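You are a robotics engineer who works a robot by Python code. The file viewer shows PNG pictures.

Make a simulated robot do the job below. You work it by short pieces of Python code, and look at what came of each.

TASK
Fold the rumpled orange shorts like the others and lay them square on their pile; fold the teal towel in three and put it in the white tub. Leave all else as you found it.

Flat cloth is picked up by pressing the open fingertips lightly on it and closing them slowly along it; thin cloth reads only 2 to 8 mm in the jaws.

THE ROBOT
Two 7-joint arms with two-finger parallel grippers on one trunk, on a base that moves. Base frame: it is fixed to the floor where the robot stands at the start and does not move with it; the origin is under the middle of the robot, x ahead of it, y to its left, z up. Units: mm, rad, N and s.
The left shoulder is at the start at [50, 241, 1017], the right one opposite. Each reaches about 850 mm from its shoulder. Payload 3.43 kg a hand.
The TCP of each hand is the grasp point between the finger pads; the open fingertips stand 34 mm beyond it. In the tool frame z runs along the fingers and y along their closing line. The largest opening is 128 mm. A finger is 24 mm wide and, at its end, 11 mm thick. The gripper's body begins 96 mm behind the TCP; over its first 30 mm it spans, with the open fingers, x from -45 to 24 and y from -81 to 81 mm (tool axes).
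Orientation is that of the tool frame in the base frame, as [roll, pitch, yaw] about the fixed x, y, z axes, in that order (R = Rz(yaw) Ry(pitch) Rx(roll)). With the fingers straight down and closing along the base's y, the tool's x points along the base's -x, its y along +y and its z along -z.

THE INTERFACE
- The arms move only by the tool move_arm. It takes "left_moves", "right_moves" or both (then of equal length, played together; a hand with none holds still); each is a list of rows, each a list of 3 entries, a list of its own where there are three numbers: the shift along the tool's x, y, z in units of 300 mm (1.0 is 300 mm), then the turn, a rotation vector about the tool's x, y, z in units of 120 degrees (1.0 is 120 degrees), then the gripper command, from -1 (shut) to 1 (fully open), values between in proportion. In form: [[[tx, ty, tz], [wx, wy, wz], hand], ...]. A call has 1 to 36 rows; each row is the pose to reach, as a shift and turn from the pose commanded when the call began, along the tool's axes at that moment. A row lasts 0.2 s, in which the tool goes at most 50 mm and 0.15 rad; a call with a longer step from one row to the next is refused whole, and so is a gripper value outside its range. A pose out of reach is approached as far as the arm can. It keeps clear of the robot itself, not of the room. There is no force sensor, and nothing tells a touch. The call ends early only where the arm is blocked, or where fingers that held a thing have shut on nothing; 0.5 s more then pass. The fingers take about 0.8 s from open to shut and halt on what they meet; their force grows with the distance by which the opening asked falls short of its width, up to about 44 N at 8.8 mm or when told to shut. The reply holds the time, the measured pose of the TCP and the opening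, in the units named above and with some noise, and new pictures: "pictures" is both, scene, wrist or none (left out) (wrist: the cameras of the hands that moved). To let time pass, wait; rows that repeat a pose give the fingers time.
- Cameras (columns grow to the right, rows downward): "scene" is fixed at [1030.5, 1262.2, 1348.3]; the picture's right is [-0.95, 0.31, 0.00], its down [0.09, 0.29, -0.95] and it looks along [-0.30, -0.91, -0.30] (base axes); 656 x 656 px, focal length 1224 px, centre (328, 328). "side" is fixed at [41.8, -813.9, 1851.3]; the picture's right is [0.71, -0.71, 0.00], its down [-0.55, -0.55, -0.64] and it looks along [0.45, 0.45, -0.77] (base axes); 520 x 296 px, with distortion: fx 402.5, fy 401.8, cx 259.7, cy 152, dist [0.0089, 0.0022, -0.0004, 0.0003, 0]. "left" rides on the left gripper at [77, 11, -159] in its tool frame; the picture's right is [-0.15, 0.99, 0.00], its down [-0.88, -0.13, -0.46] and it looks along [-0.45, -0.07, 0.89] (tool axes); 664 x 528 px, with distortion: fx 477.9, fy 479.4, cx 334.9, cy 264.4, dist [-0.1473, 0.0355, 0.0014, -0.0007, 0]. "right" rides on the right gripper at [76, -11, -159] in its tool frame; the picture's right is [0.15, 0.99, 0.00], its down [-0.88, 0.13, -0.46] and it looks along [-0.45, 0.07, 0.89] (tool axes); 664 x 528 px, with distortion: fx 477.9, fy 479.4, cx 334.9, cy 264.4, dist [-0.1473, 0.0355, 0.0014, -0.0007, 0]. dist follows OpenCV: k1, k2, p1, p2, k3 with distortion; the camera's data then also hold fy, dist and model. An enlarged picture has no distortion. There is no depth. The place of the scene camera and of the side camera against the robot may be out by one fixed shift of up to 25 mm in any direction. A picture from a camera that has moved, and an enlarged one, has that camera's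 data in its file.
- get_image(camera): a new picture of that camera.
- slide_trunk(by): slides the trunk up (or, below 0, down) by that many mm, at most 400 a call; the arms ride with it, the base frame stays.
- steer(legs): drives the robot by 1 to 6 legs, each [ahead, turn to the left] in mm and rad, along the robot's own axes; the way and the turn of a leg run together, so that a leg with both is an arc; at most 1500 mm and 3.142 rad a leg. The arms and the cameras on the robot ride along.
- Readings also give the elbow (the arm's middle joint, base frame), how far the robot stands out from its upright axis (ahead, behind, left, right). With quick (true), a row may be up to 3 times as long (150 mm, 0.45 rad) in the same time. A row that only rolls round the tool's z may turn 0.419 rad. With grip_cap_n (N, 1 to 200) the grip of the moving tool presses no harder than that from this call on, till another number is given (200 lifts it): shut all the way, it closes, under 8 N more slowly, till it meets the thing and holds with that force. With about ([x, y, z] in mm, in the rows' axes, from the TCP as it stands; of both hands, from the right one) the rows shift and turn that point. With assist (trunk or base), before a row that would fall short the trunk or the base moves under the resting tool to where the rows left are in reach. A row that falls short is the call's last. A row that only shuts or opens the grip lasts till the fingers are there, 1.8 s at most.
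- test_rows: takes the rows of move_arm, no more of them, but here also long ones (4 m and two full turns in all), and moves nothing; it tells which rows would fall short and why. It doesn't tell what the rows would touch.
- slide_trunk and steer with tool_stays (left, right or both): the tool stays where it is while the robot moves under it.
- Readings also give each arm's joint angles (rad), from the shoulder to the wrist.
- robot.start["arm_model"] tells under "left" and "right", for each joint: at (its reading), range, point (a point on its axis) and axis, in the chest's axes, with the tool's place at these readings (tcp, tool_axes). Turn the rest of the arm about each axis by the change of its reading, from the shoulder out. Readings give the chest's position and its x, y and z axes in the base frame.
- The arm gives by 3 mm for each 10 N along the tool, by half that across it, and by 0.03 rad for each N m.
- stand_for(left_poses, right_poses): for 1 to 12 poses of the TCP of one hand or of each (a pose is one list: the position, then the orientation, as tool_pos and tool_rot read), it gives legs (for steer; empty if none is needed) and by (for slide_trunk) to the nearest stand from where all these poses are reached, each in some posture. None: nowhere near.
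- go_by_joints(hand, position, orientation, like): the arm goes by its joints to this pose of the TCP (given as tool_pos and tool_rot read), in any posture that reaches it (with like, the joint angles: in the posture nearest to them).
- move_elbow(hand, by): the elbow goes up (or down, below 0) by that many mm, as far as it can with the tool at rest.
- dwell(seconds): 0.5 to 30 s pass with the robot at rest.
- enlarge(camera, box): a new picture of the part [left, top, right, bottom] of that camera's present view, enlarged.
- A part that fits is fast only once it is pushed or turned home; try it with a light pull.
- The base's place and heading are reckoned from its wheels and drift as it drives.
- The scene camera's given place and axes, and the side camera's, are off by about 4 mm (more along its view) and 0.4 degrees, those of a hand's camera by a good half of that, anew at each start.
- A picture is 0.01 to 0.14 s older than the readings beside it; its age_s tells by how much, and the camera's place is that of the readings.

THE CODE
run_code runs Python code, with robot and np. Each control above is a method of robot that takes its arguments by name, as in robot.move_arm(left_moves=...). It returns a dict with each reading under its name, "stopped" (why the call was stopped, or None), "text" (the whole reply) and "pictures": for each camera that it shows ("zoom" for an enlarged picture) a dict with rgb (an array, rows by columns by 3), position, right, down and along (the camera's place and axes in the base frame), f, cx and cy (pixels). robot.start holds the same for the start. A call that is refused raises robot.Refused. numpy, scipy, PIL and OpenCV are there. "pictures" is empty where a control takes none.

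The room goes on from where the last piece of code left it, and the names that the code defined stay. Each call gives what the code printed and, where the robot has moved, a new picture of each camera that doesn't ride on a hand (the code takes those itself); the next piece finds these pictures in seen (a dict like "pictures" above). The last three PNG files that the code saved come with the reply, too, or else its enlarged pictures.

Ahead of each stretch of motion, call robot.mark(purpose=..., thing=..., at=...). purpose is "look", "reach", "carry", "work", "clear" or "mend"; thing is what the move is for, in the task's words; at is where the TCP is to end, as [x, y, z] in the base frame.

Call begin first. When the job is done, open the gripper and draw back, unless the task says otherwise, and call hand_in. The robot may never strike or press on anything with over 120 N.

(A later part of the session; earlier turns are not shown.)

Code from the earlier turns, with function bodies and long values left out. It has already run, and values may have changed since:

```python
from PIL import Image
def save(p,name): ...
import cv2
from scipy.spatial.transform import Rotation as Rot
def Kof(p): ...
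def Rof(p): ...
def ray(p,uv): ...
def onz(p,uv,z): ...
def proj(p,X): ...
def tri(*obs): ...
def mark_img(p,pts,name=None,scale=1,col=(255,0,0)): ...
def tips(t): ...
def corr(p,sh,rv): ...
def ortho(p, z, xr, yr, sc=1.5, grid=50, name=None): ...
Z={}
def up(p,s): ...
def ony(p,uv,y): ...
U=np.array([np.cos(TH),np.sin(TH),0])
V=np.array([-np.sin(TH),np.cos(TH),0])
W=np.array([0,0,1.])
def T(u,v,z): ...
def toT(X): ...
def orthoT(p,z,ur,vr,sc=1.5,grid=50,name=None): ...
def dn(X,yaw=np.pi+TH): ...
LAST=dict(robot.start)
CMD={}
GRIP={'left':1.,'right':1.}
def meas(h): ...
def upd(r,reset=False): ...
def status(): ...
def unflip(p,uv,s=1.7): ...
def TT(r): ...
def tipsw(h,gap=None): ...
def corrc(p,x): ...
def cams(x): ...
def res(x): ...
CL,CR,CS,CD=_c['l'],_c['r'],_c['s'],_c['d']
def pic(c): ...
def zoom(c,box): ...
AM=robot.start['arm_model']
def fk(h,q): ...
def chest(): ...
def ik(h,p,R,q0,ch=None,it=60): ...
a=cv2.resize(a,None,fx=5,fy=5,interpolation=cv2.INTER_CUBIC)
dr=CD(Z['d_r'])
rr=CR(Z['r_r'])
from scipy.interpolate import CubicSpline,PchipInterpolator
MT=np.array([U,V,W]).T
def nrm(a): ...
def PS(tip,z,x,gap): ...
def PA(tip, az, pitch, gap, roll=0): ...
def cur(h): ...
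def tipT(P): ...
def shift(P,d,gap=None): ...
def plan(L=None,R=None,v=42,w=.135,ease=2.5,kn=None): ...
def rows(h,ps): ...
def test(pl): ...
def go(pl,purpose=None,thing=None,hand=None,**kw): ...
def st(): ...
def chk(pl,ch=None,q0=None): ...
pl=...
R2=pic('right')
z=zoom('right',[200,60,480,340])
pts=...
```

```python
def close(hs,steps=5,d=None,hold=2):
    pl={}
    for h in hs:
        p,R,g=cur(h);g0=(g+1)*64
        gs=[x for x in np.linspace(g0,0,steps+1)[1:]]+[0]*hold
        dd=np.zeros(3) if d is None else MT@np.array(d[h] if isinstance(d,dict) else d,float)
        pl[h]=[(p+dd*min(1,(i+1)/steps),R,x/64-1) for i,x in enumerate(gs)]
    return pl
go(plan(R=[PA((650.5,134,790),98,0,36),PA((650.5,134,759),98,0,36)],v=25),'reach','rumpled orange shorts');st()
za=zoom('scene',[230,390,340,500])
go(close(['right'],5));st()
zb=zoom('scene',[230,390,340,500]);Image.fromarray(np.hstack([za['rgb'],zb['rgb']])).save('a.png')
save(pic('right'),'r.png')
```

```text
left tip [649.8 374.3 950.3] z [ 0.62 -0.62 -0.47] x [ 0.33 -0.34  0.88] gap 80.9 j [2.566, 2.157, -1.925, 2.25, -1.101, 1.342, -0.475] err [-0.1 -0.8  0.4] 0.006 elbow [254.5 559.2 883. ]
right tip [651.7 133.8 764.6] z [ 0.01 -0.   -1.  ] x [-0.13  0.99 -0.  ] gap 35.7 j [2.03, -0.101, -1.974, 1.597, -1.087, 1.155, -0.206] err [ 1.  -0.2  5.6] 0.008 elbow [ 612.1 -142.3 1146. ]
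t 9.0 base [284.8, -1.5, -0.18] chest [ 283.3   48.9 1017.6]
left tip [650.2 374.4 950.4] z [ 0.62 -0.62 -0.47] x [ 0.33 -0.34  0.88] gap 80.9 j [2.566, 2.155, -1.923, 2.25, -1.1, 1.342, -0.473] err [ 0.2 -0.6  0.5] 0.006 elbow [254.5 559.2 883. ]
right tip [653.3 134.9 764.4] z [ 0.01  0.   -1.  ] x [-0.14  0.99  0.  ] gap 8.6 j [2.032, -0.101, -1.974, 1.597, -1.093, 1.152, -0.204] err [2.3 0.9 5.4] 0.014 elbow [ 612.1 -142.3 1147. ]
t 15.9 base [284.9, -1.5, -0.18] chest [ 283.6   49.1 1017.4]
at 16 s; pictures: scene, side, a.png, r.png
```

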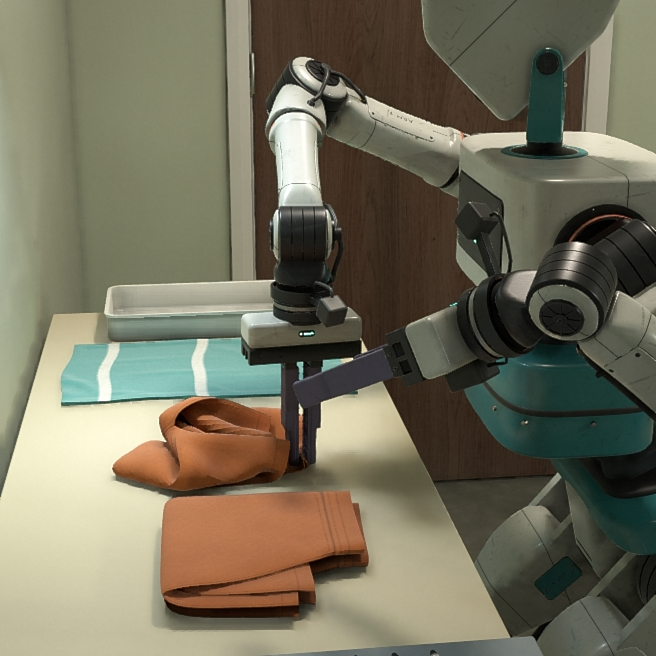

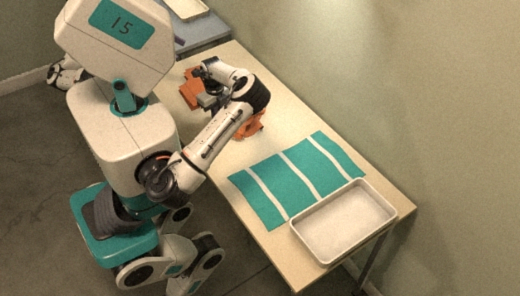

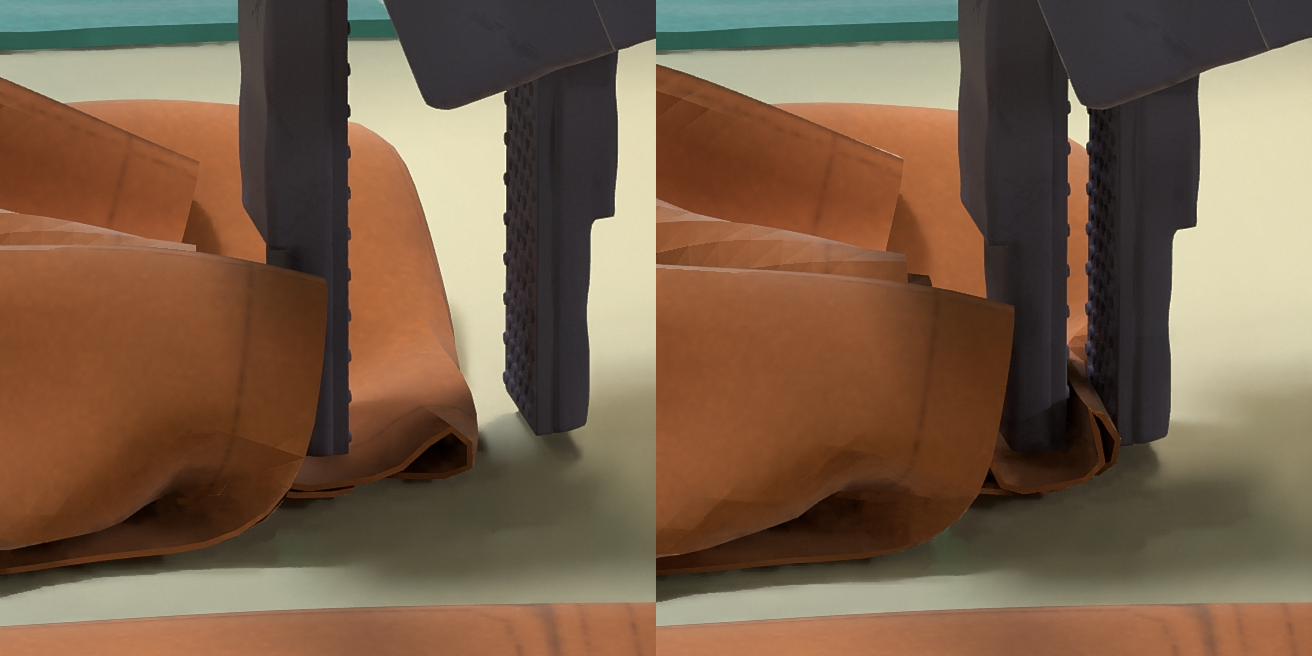

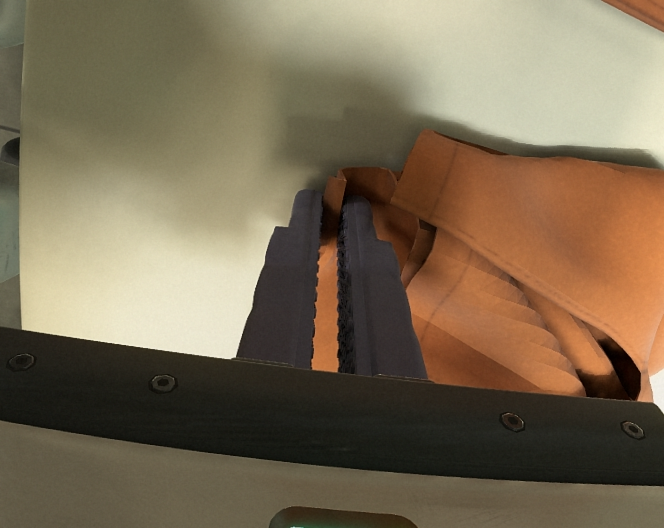

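```python
robot.mark(purpose='work',thing='rumpled orange shorts',at=[float(a) for a in CMD['right'][0]+W*150])
c0=np.array(LAST['chest position'])
upd(robot.slide_trunk(by=150),True);st();print(LAST['stopped'],LAST['trunk travel left (down, up)'])
za=zoom('scene',[90,230,400,540]);save(za,'a.png');save(pic('left'),'l.png');save(pic('right'),'r.png')
```

```text
left tip [ 650.2  374.8 1099.7] z [ 0.62 -0.62 -0.47] x [ 0.33 -0.33  0.88] gap 80.9 j [2.578, 2.161, -1.927, 2.25, -1.103, 1.349, -0.471] err [0. 0. 0.] 0.0 elbow [ 255.7  558.4 1030. ]
right tip [650.8 133.3 908.5] z [-0.01 -0.   -1.  ] x [-0.14  0.99 -0.  ] gap 2.5 j [2.032, -0.106, -1.991, 1.592, -1.068, 1.141, -0.222] err [0. 0. 0.] 0.0 elbow [ 612.7 -140.1 1295. ]
t 18.4 base [284.9, -1.5, -0.18] chest [ 284.1   49.2 1166.6]
None [-338.0, 63.0]
at 19 s; pictures: scene, side, a.png, l.png, r.png
```

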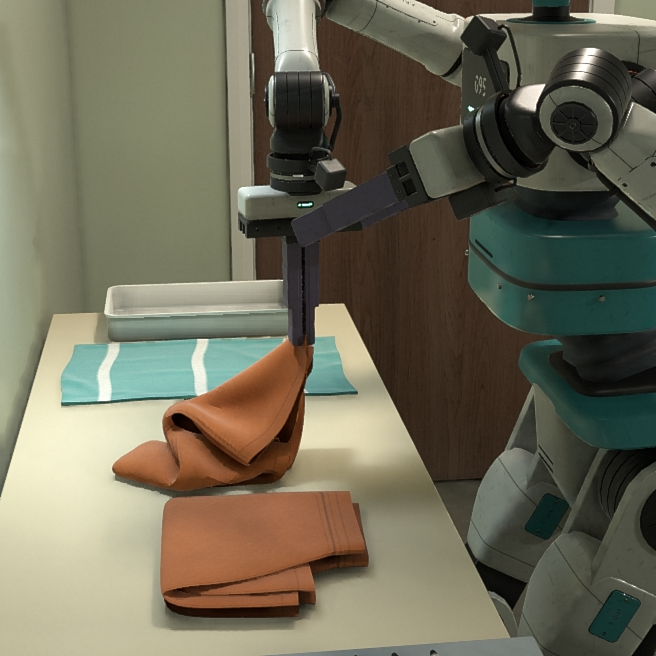

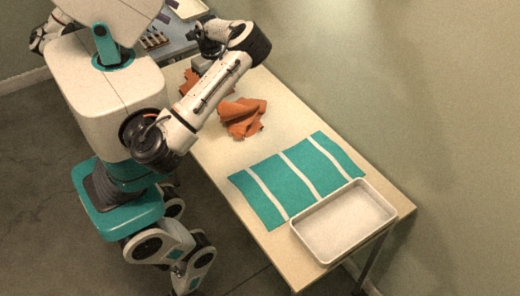

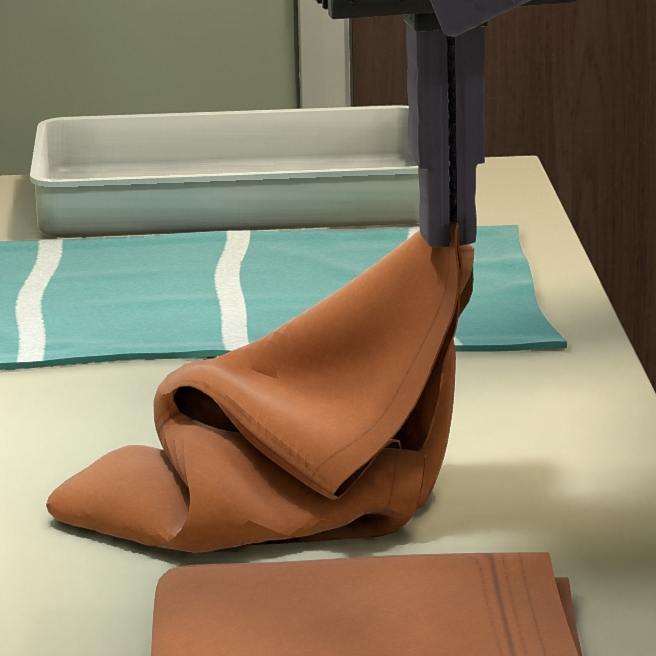

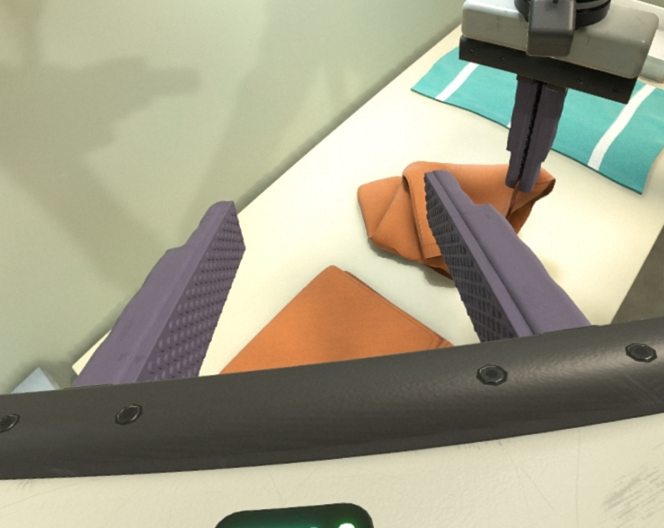

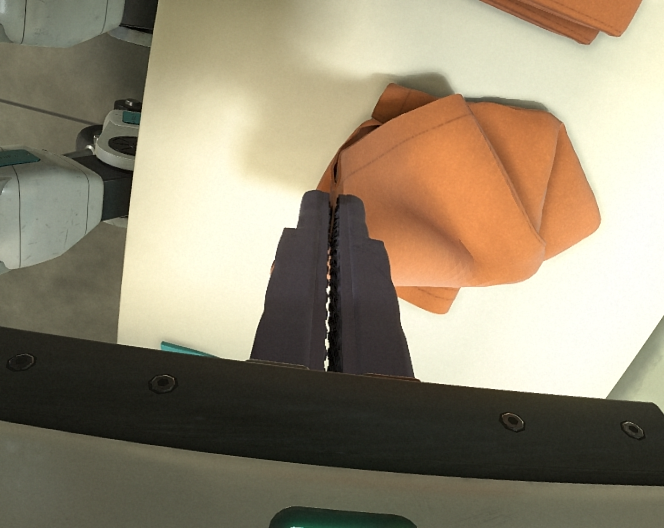

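```python
pl=plan(R=[PA((700,105,1080),50,0,0),PA((740,70,1215),-10,3,0),PA((745,60,1245),-70,0,0)],v=38)
chk(pl);test(pl)
go(pl,'work','rumpled orange shorts');st()
za=zoom('scene',[0,0,500,500]);save(za,'a.png');save(pic('left'),'l.png');save(zoom('side',[180,0,360,140]),'b.png')
```

```text
right worst (0, 0) margin 0.09 end q [ 2.49 -0.22 -2.29  0.6  -0.37  1.92  1.91]
{'right': 24} every row is in reach
left tip [ 650.2  374.9 1100.2] z [ 0.62 -0.62 -0.47] x [ 0.33 -0.33  0.88] gap 80.9 j [2.578, 2.161, -1.927, 2.25, -1.103, 1.349, -0.471] err [-0.   0.1  0.5] 0.0 elbow [ 255.7  558.4 1031. ]
right tip [ 743.9   59.7 1245.4] z [ 0.01  0.01 -1.  ] x [ 0.34 -0.94 -0.  ] gap 2.5 j [2.48, -0.19, -2.21, 0.634, -0.442, 1.906, 1.937] err [-1.3 -0.4  0.4] 0.008 elbow [ 528.4 -117.8 1397. ]
t 24.2 base [284.9, -1.5, -0.18] chest [ 284.1   49.3 1166.8]
at 25 s; pictures: scene, side, a.png, l.png, b.png
```

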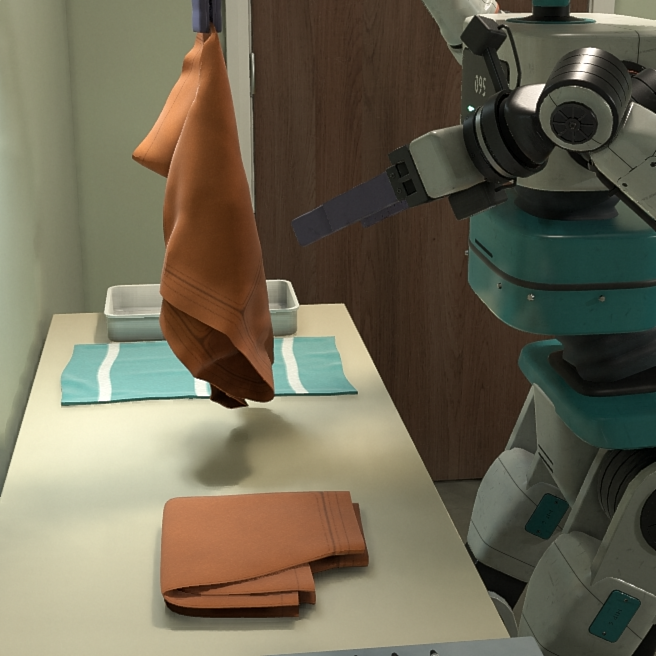

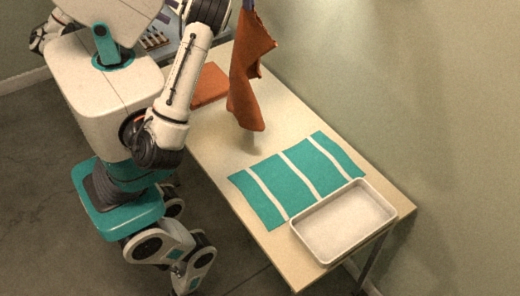

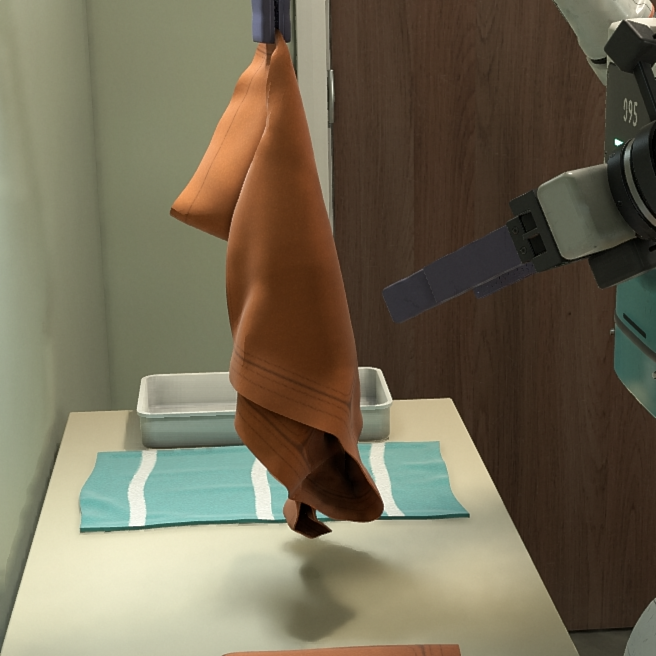

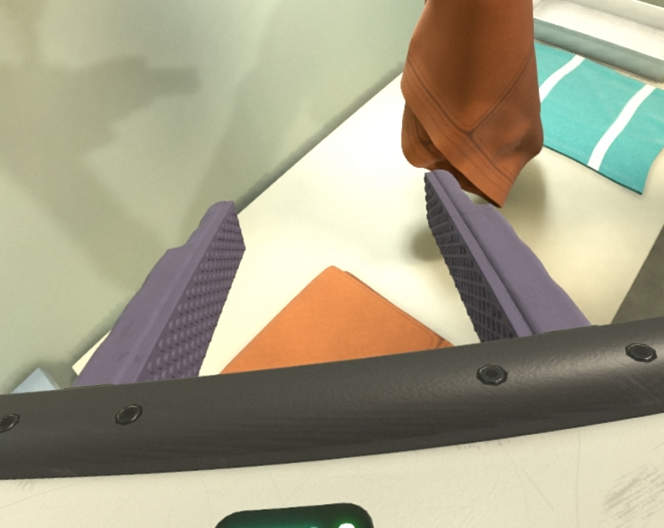

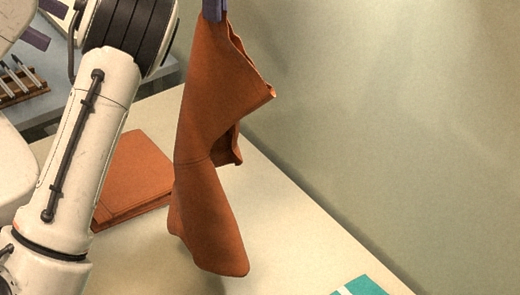

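```python
Z['h_s']=zoom('scene',[110,205,320,415]);Z['h_s2']=zoom('scene',[100,20,320,240]);Z['h_l']=zoom('left',[340,0,610,215]);Z['h_d']=zoom('side',[170,0,330,140])
Image.fromarray(np.hstack([Z['h_s']['rgb'],Z['h_s2']['rgb']])).save('a.png');Image.fromarray(up(Z['h_l'],1.7)).save('b.png')
R3=pic('right');Z['h_r']=zoom('right',[180,40,480,300]);Image.fromarray(up(Z['h_r'],1.5)).save('c.png')
```

```text
at 29 s; pictures: a.png, b.png, c.png
```

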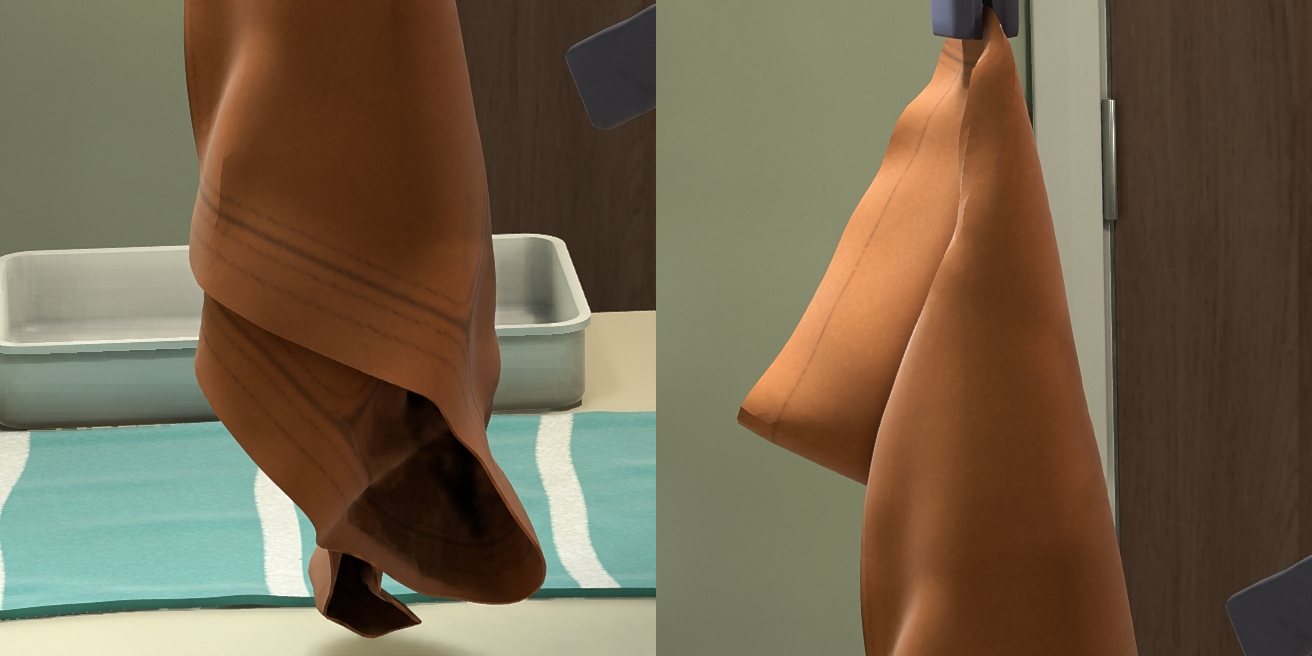

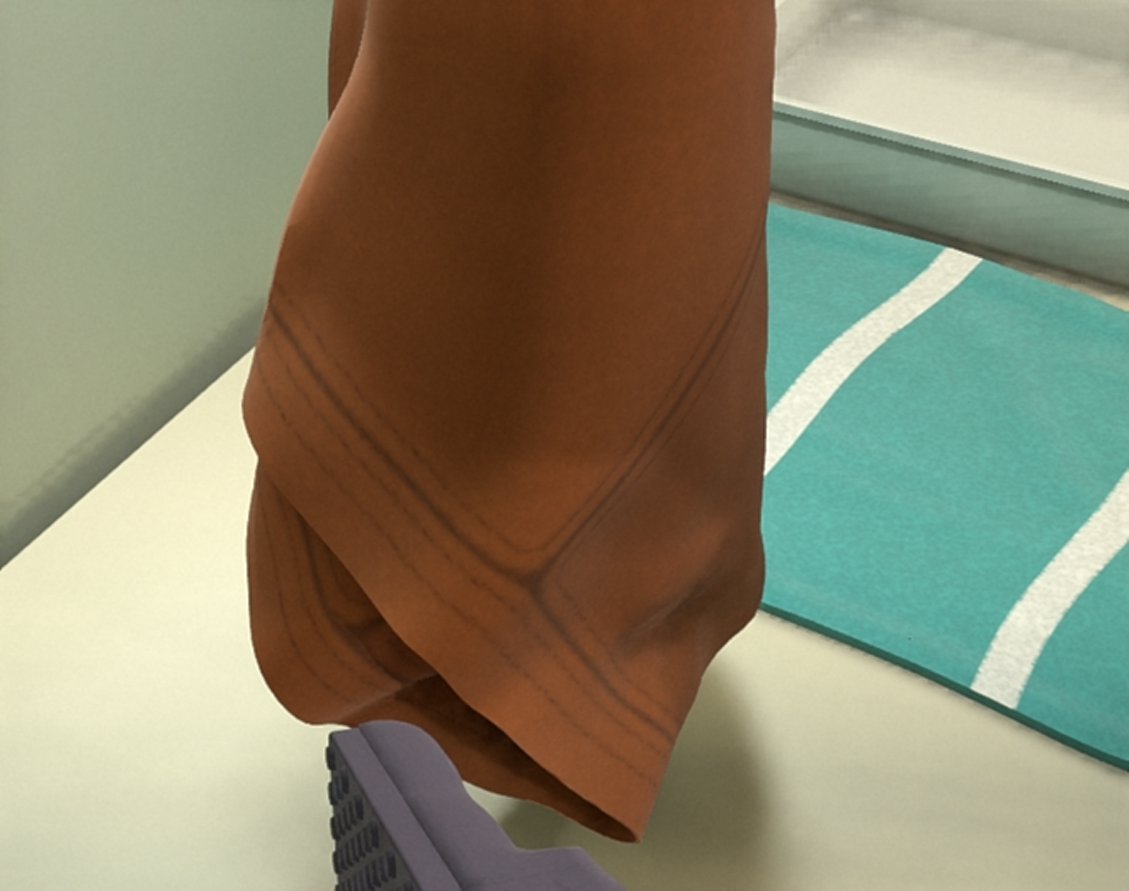

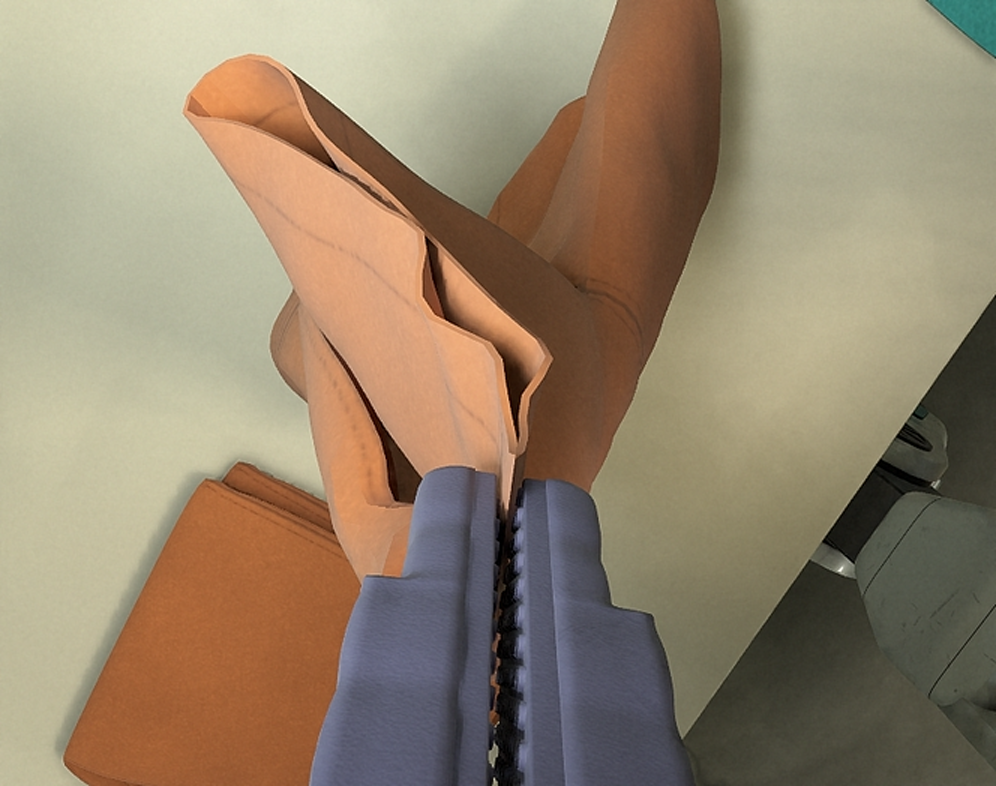

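```python
hs,hl,hr,hd=Z['h_s'],Z['h_l'],Z['h_r'],Z['h_d']
def sc(uv,s): return ((uv[0]+.5)/s-.5,(uv[1]+.5)/s-.5)
pts={}
for n,a,b in [('Yfront',(470,328),(535,583)),('ringL',(200,287),(258,457)),('Yback',(355,430),(355,630)),('low',(535,595),(640,840)),('bandL',(200,195),(270,312)),('backlow',(318,540),(345,724))]:
    r=tri((hs,a),(hl,sc(b,1.7)));pts[n]=r[0];print(n,TT(r),proj(hr,r[0]).round()*1.5)
for z in (900,950,1000,1050,1100,1150,1200): print(z,[toT(onz(hr,sc(q,1.5),z)) for q in [(272,350),(300,290),(322,335),(388,490)]])
a=zoom('right',[230,110,340,230]);Image.fromarray(up(a,1.7)).save('a.png');Z['h_r2']=a
a=zoom('side',[205,10,305,140]);Image.fromarray(mark_img(a,list(pts.values()),scale=2.5)).save('b.png');Z['h_d2']=a
a=zoom('scene',[120,150,230,350]);Image.fromarray(np.clip(up(a,1.6)*1.5,0,255).astype(np.uint8)).save('c.png');Z['h_s3']=a
```

```text
Yfront (array([697.5, 145.2, 952.7]), [0.0, 0.0]) [[508.5 496.5]]
ringL (array([785.7, 143.9, 964.2]), [8.9, 8.9]) [[288. 390.]]
Yback (array([741. , 154.8, 921.3]), [2.1, 2.1]) [[397.5 438. ]]
low (array([671.9, 102.2, 833.9]), [0.0, 0.0]) [[607.5 349.5]]
bandL (array([786.8, 134.3, 997.1]), [5.7, 5.7]) [[282. 390.]]
backlow (array([752.5, 142.8, 874. ]), [1.2, 1.2]) [[394.5 366. ]]
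900 [array([798.9, 153.3, 900. ]), array([798.9, 127. , 900. ]), array([784.2, 138.6, 900. ]), array([733.6, 183.1, 900. ])]
950 [array([797. , 138.2, 950. ]), array([797. , 114.3, 950. ]), array([783.6, 124.8, 950. ]), array([737.7, 165.2, 950. ])]
1000 [array([ 795.,  123., 1000.]), array([ 795. ,  101.6, 1000. ]), array([ 783.1,  111. , 1000. ]), array([ 741.8,  147.3, 1000. ])]
1050 [array([ 793.1,  107.9, 1050. ]), array([ 793.1,   88.9, 1050. ]), array([ 782.5,   97.3, 1050. ]), array([ 745.9,  129.4, 1050. ])]
1100 [array([ 791.1,   92.8, 1100. ]), array([ 791.1,   76.2, 1100. ]), array([ 781.9,   83.5, 1100. ]), array([ 750. ,  111.5, 1100. ])]
1150 [array([ 789.2,   77.6, 1150. ]), array([ 789.2,   63.5, 1150. ]), array([ 781.3,   69.7, 1150. ]), array([ 754.1,   93.6, 1150. ])]
1200 [array([ 787.3,   62.5, 1200. ]), array([ 787.3,   50.8, 1200. ]), array([ 780.7,   55.9, 1200. ]), array([ 758.2,   75.7, 1200. ])]
at 31 s; pictures: a.png, b.png, c.png
```

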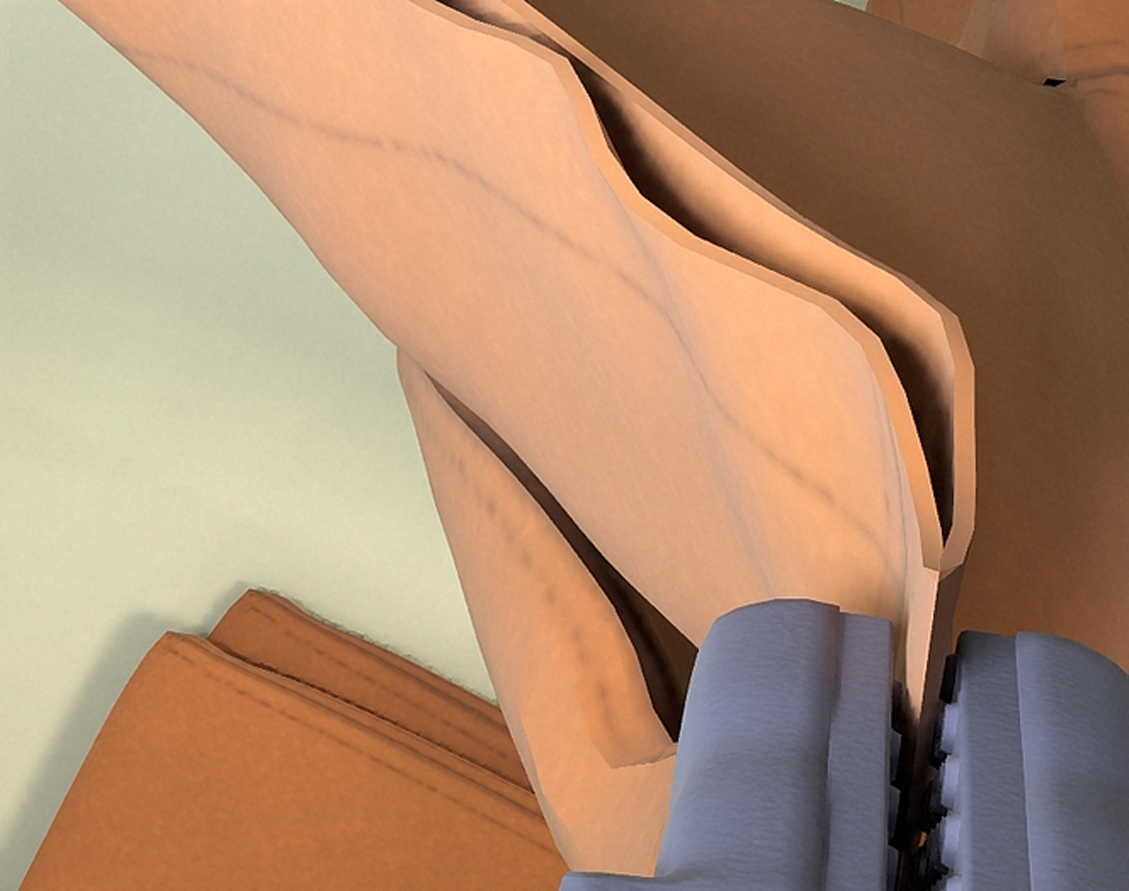

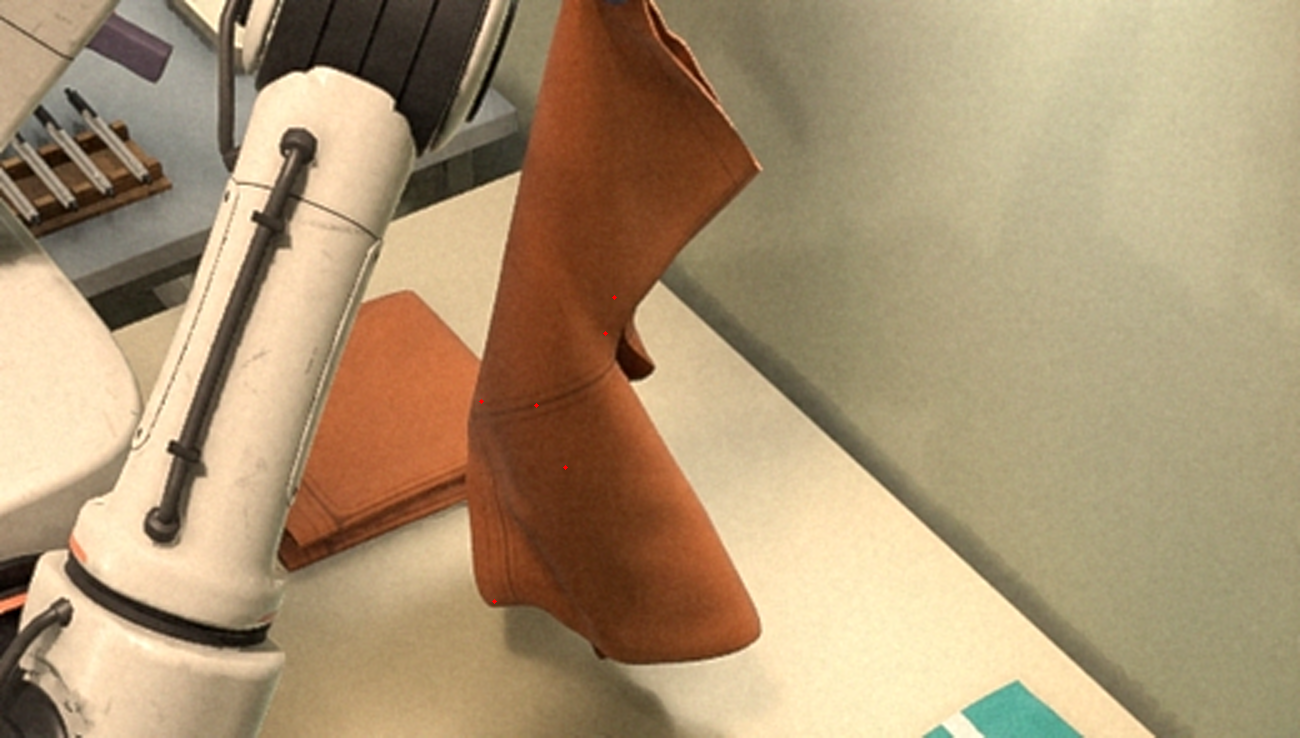

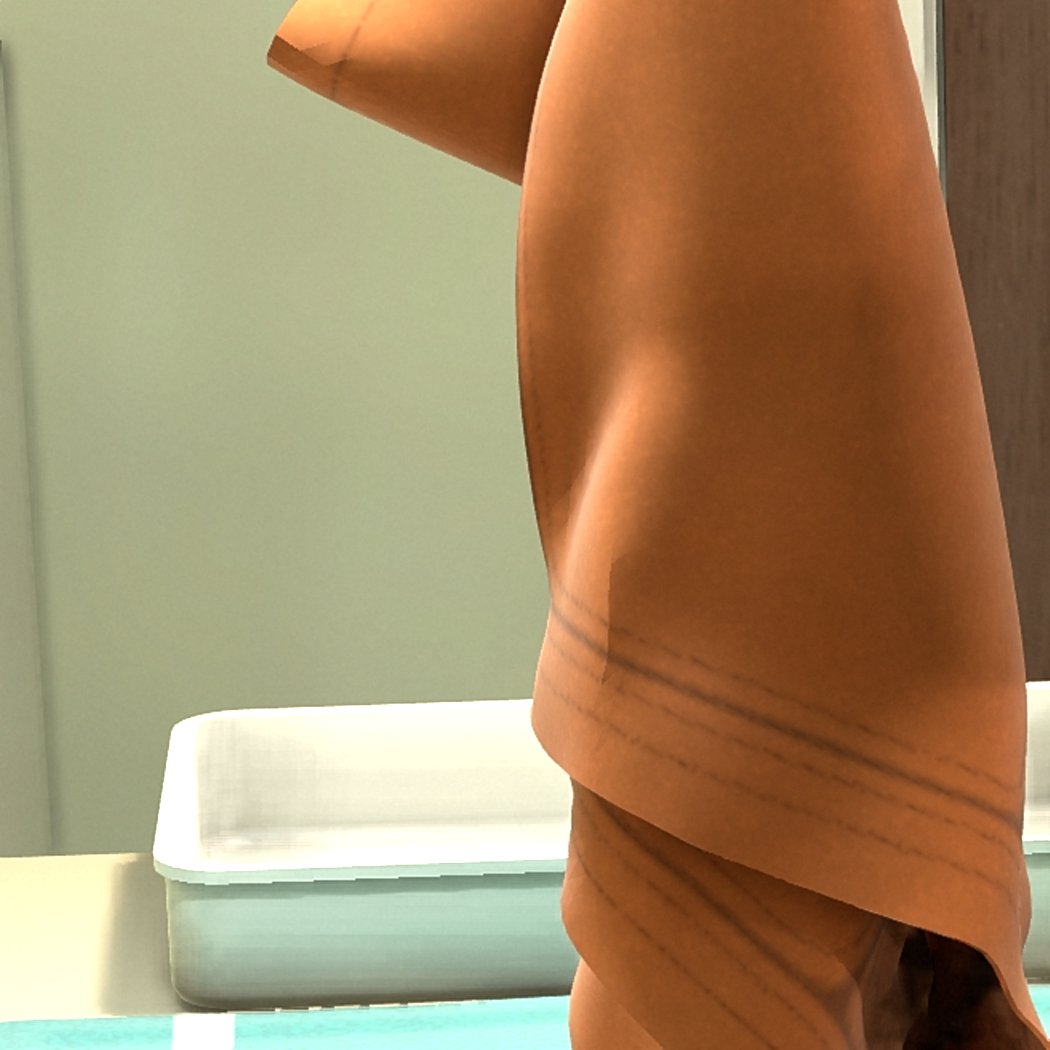

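```python
print(TT(tri((Z['h_d2'],sc((650,372),2.5)),(hr,sc((290,300),1.5)))))
pl=plan(R=[PA((752,70,1240),0,0,0),PA((755,80,1235),65,0,0)],w=.12,ease=4)
chk(pl)
go(pl,'work','rumpled orange shorts');st()
import time
```

```text
(array([800.1, 119.5, 944.2]), [1.7, 1.7])
right worst (0.2, 0.0) margin 0.01 end q [ 2.35 -0.27 -2.    0.44 -0.68  2.   -0.39]
left tip [ 650.2  374.9 1100.2] z [ 0.62 -0.62 -0.47] x [ 0.33 -0.33  0.88] gap 80.9 j [2.578, 2.161, -1.927, 2.25, -1.101, 1.349, -0.469] err [-0.   0.1  0.5] 0.0 elbow [ 255.7  558.4 1030. ]
right tip [ 752.    75.3 1237.5] z [ 0.    0.01 -1.  ] x [0.82 0.57 0.  ] gap 2.5 j [2.33, -0.22, -1.843, 0.504, -0.812, 2.004, 0.183] err [-3.1 -4.9  2.5] 0.522 elbow [ 554.5 -104.9 1368. ]
t 35.7 base [284.9, -1.5, -0.18] chest [ 284.1   49.2 1166.6]
at 36 s; pictures: scene, side
```

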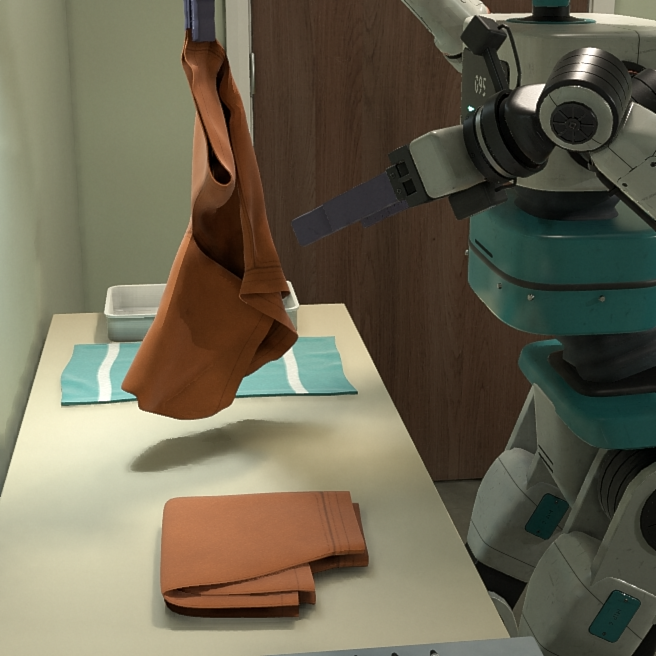

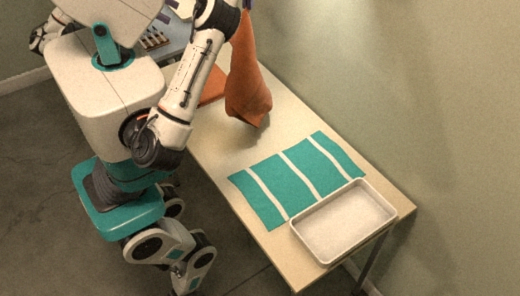

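```python
Z['h_s']=zoom('scene',[110,205,320,415]);Z['h_s2']=zoom('scene',[100,20,320,240]);Z['h_l']=zoom('left',[340,0,610,215]);Z['h_d']=zoom('side',[170,0,330,140])
Image.fromarray(np.hstack([Z['h_s']['rgb'],Z['h_s2']['rgb']])).save('a.png');Image.fromarray(up(Z['h_l'],1.7)).save('b.png')
Z['h_r']=zoom('right',[180,40,480,300]);Image.fromarray(up(Z['h_r'],1.5)).save('c.png')
```

```text
at 37 s; pictures: a.png, b.png, c.png
```

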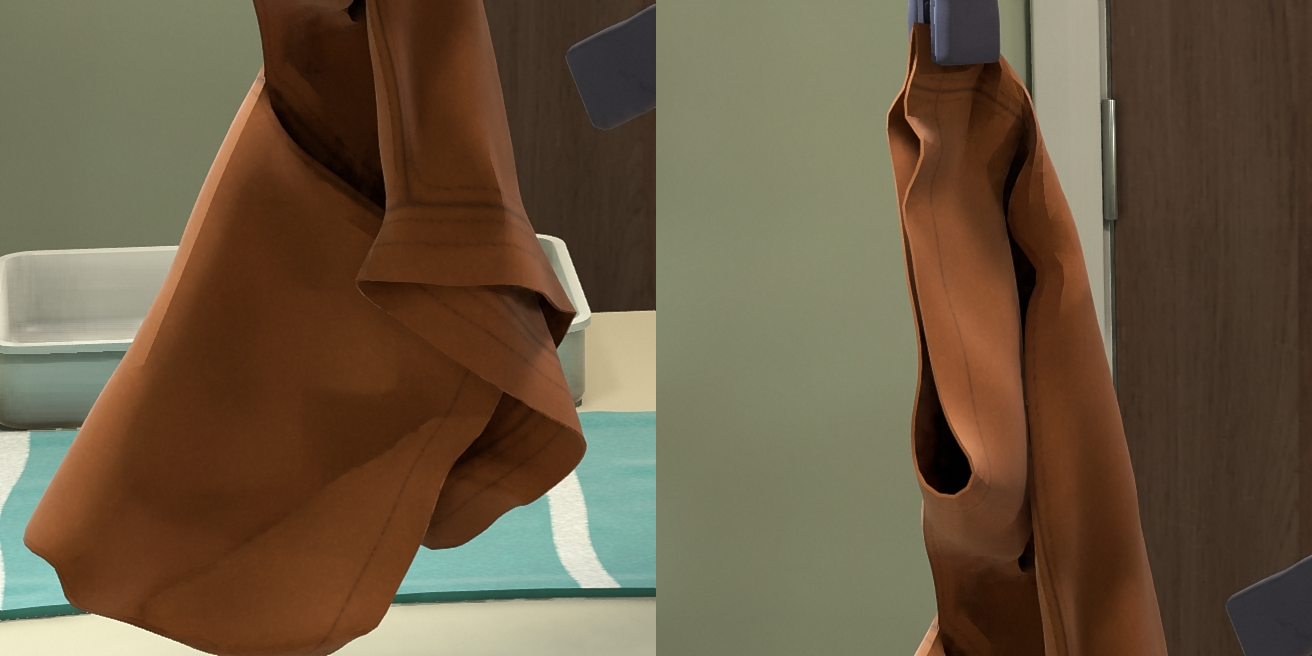

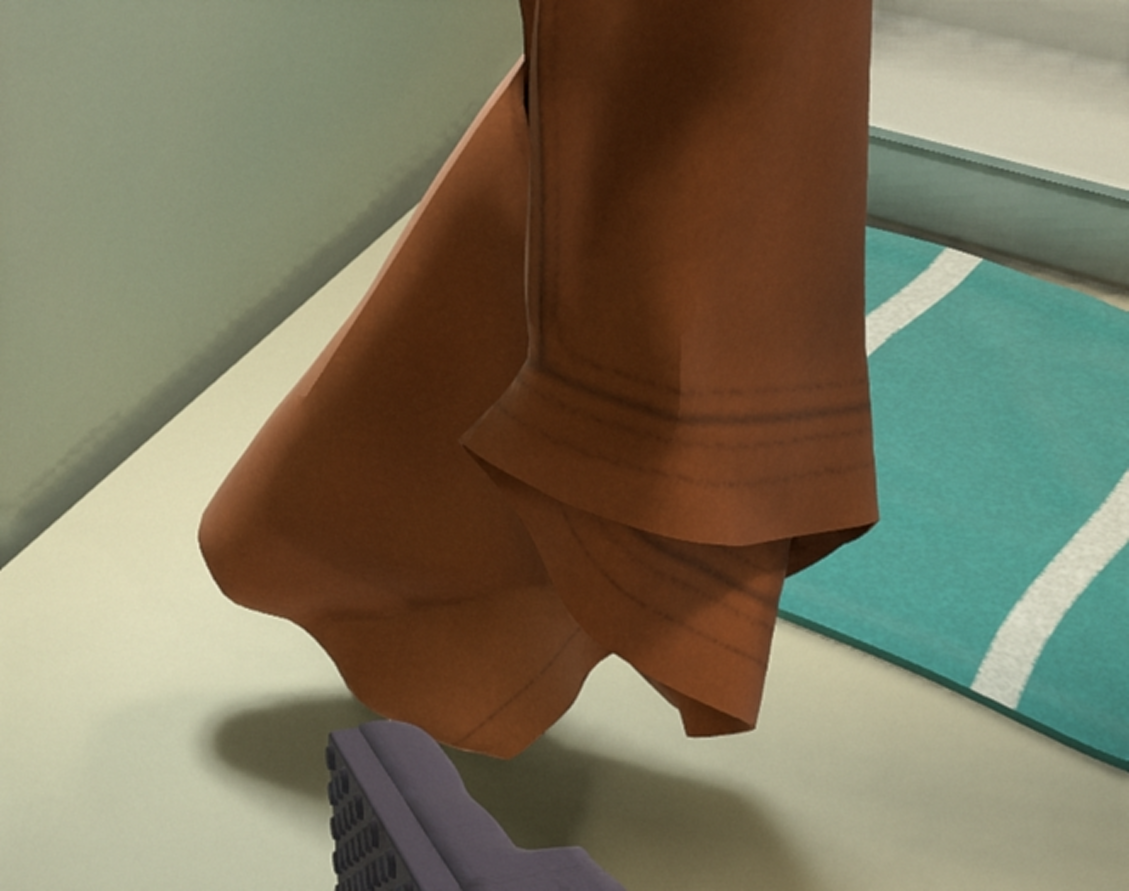

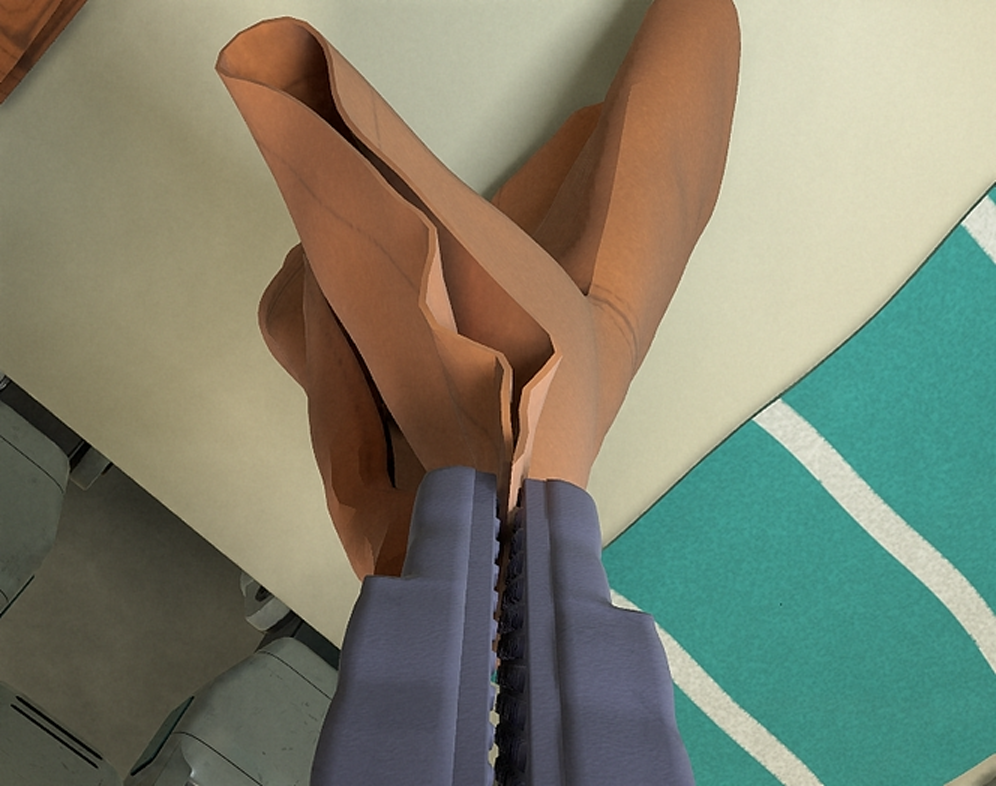

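```python
print(LAST['text'])
CMD['right']=meas('right')
hs,hl,hr,hd=Z['h_s'],Z['h_l'],Z['h_r'],Z['h_d']
pts={}
for n,a,b in [('corner',(359,281),(460,442)),('Y',(402,205),(537,365)),('ringR',(576,314),(878,520)),('low2',(583,455),(755,728)),('leg',(25,540),(200,540)),('legtop',(263,72),(525,58))]:
    r=tri((hs,a),(hl,sc(b,1.7)));pts[n]=r[0];print(n,TT(r),proj(hr,r[0]).round()*1.5)
def curve_match(pa,ca,pb,cb):
    # for points ca in picture pa find the match on the polyline cb in picture pb
    cb=np.array(cb,float);d=np.r_[0,np.cumsum(np.linalg.norm(np.diff(cb,axis=0),axis=1))];s=np.linspace(0,d[-1],200)
    B=np.c_[np.interp(s,d,cb[:,0]),np.interp(s,d,cb[:,1])];out=[]
    for a in ca:
        rs=[tri((pa,a),(pb,b)) for b in B];i=int(np.argmin([r[1][0] for r in rs]));out.append(TT(rs[i]))
    return out
for r in curve_match(hs,[(400,282),(450,284),(500,286),(540,292)],hl,[sc(q,1.7) for q in [(460,442),(520,480),(580,507),(660,532),(730,545),(790,538),(878,520)]]): print('front',r)
for r in curve_match(hs,[(385,310),(420,338),(470,372),(520,402),(560,425)],hl,[sc(q,1.7) for q in [(460,442),(500,490),(530,535),(560,595),(613,654),(680,700),(755,728)]]): print('back',r)
for r in curve_match(hs,[(398,150),(388,80),(380,20)],hl,[sc(q,1.7) for q in [(537,365),(541,250),(540,120),(540,0)]]): print('seam',r)
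a=zoom('scene',[150,0,260,110]);b=zoom('scene',[215,235,325,345]);Image.fromarray(np.clip(np.hstack([a['rgb'],b['rgb']])*1.3,0,255).astype(np.uint8)).save('a.png');Z['h_s3']=b
```

```text
time_s: 35.7
left_tool_pos: [689.5, 277.8, 1116.3]
left_tool_rot: [-3.14, -1.079, -0.967]
left_finger_gap: 80.9
left_joint angles: [2.578, 2.161, -1.927, 2.25, -1.101, 1.349, -0.469]
left_elbow: [351.0, 504.0, 1030.0]
right_tool_pos: [753.3, -60.0, 1271.5]
right_tool_rot: [-3.138, -0.005, 0.433]
right_finger_gap: 2.5
right_joint angles: [2.33, -0.22, -1.843, 0.504, -0.812, 2.004, 0.183]
right_elbow: [527.0, -202.0, 1368.0]
right hand out of reach, approached as far as the arm can: row 18 (row 18: the arm would meet the robot's body; short by 1.0 mm and 0.105 rad)
right joints allow a turn about the tool's z of: [0.349, -3.142]
trunk travel left (down, up): [-338.0, 63.0]
robot x, y, heading: [284.9, -1.5, -0.18]
stands out: [550.0, 280.0, 570.0, 300.0]
chest position: [288.3, -2.2, 1166.6]
chest axes: [[0.9842, -0.1769, -0.0001], [0.1769, 0.9842, 0.0], [0.0001, 0.0, 1.0]]
corner (array([734.8, 121.9, 964.5]), [0.3, 0.3]) [[364.5 177. ]]
Y (array([718.4, 119. , 990.9]), [0.7, 0.7]) [[328.5 235.5]]
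ringR (array([649.7,  51.2, 927.3]), [0.3, 0.3]) [[369. 471.]]
low2 (array([652. ,  93.3, 885.1]), [0.3, 0.3]) [[303. 363.]]
leg (array([857.5,  77.7, 853.6]), [3.7, 3.7]) [[699. -27.]]
legtop (array([ 763.9,   57.6, 1025.3]), [2.1, 2.1]) [[579. 288.]]
front (array([720.7, 126.2, 965.1]), [0.0, 0.0])
front (array([703.1, 127.9, 964.1]), [0.1, 0.1])
front (array([684.8, 123.9, 961.3]), [0.0, 0.0])
front (array([669.5, 113.5, 955.4]), [0.0, 0.0])
back (array([725.7, 117.7, 952.2]), [0.1, 0.1])
back (array([713.6, 118.5, 941.5]), [0.1, 0.1])
back (array([696.2, 124.3, 929.6]), [0.1, 0.1])
back (array([678.2, 122.2, 916.8]), [0.1, 0.1])
back (array([662.9, 113.8, 904.5]), [0.1, 0.1])
seam (array([ 719.8,  119.7, 1011.8]), [0.0, 0.0])
seam (array([ 722.7,  120.5, 1037.5]), [0.0, 0.0])
seam (array([ 725. ,  121.8, 1059.3]), [0.1, 0.1])
at 37 s; pictures: a.png
```

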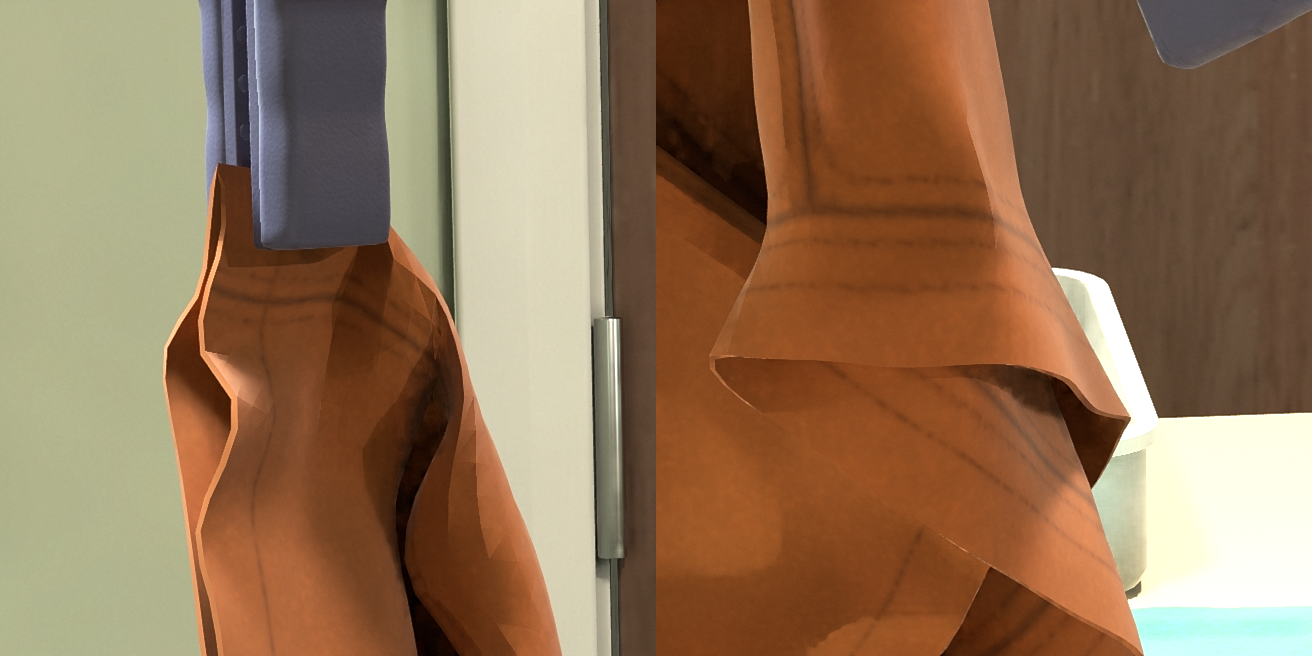

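```python
def go(pl,purpose=None,thing=None,hand=None,**kw):
    if purpose:
        hh=hand or list(pl)[-1];robot.mark(purpose=purpose,thing=thing,at=[round(float(a),1) for a in pl[hh][-1][0]])
    N=len(next(iter(pl.values())));n=int(np.ceil(N/36));cuts=np.linspace(0,N,n+1).round().astype(int)
    for a,b in zip(cuts,cuts[1:]):
        r=upd(robot.move_arm(**{h+'_moves':rows(h,ps[a:b]) for h,ps in pl.items()},pictures='none',**kw))
        for h,ps in pl.items(): CMD[h]=ps[b-1][:2];GRIP[h]=ps[b-1][2]
        if r['stopped'] or 'out of reach' in r['text']:
            print('STOPPED',r['stopped'],[l for l in r['text'].split('\n') if 'reach' in l or 'stop' in l or 'block' in l])
            for h in pl: CMD[h]=meas(h)
            return False
    return True
for tip,az in [((745,75,1205),120),((735,60,1205),120),((725,50,1210),120)]:
    pl=plan(R=[PA(tip,az,0,0)],w=.12,ease=4);chk(pl);test(pl)
hs=Z['h_s']
print(toT(tri((hs,(290,655)),(Z['h_l'],sc((505,758),1.7)))[0]))
```

```text
right worst (0.1, 0.001) margin 0.01 end q [ 2.23 -0.09 -1.61  0.79 -1.01  1.95 -1.12]
{'right': 16} every row is in reach
right worst (0.2, 0.001) margin 0.01 end q [ 2.23 -0.01 -1.57  0.92 -1.02  1.95 -1.06]
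{'right': 16} every row is in reach
right worst (0.1, 0.001) margin 0.01 end q [ 2.24  0.04 -1.55  0.99 -1.01  1.95 -1.02]
{'right': 16} every row is in reach
[754.1  45.2 785.3]
at 37 s; pictures: scene, side
```

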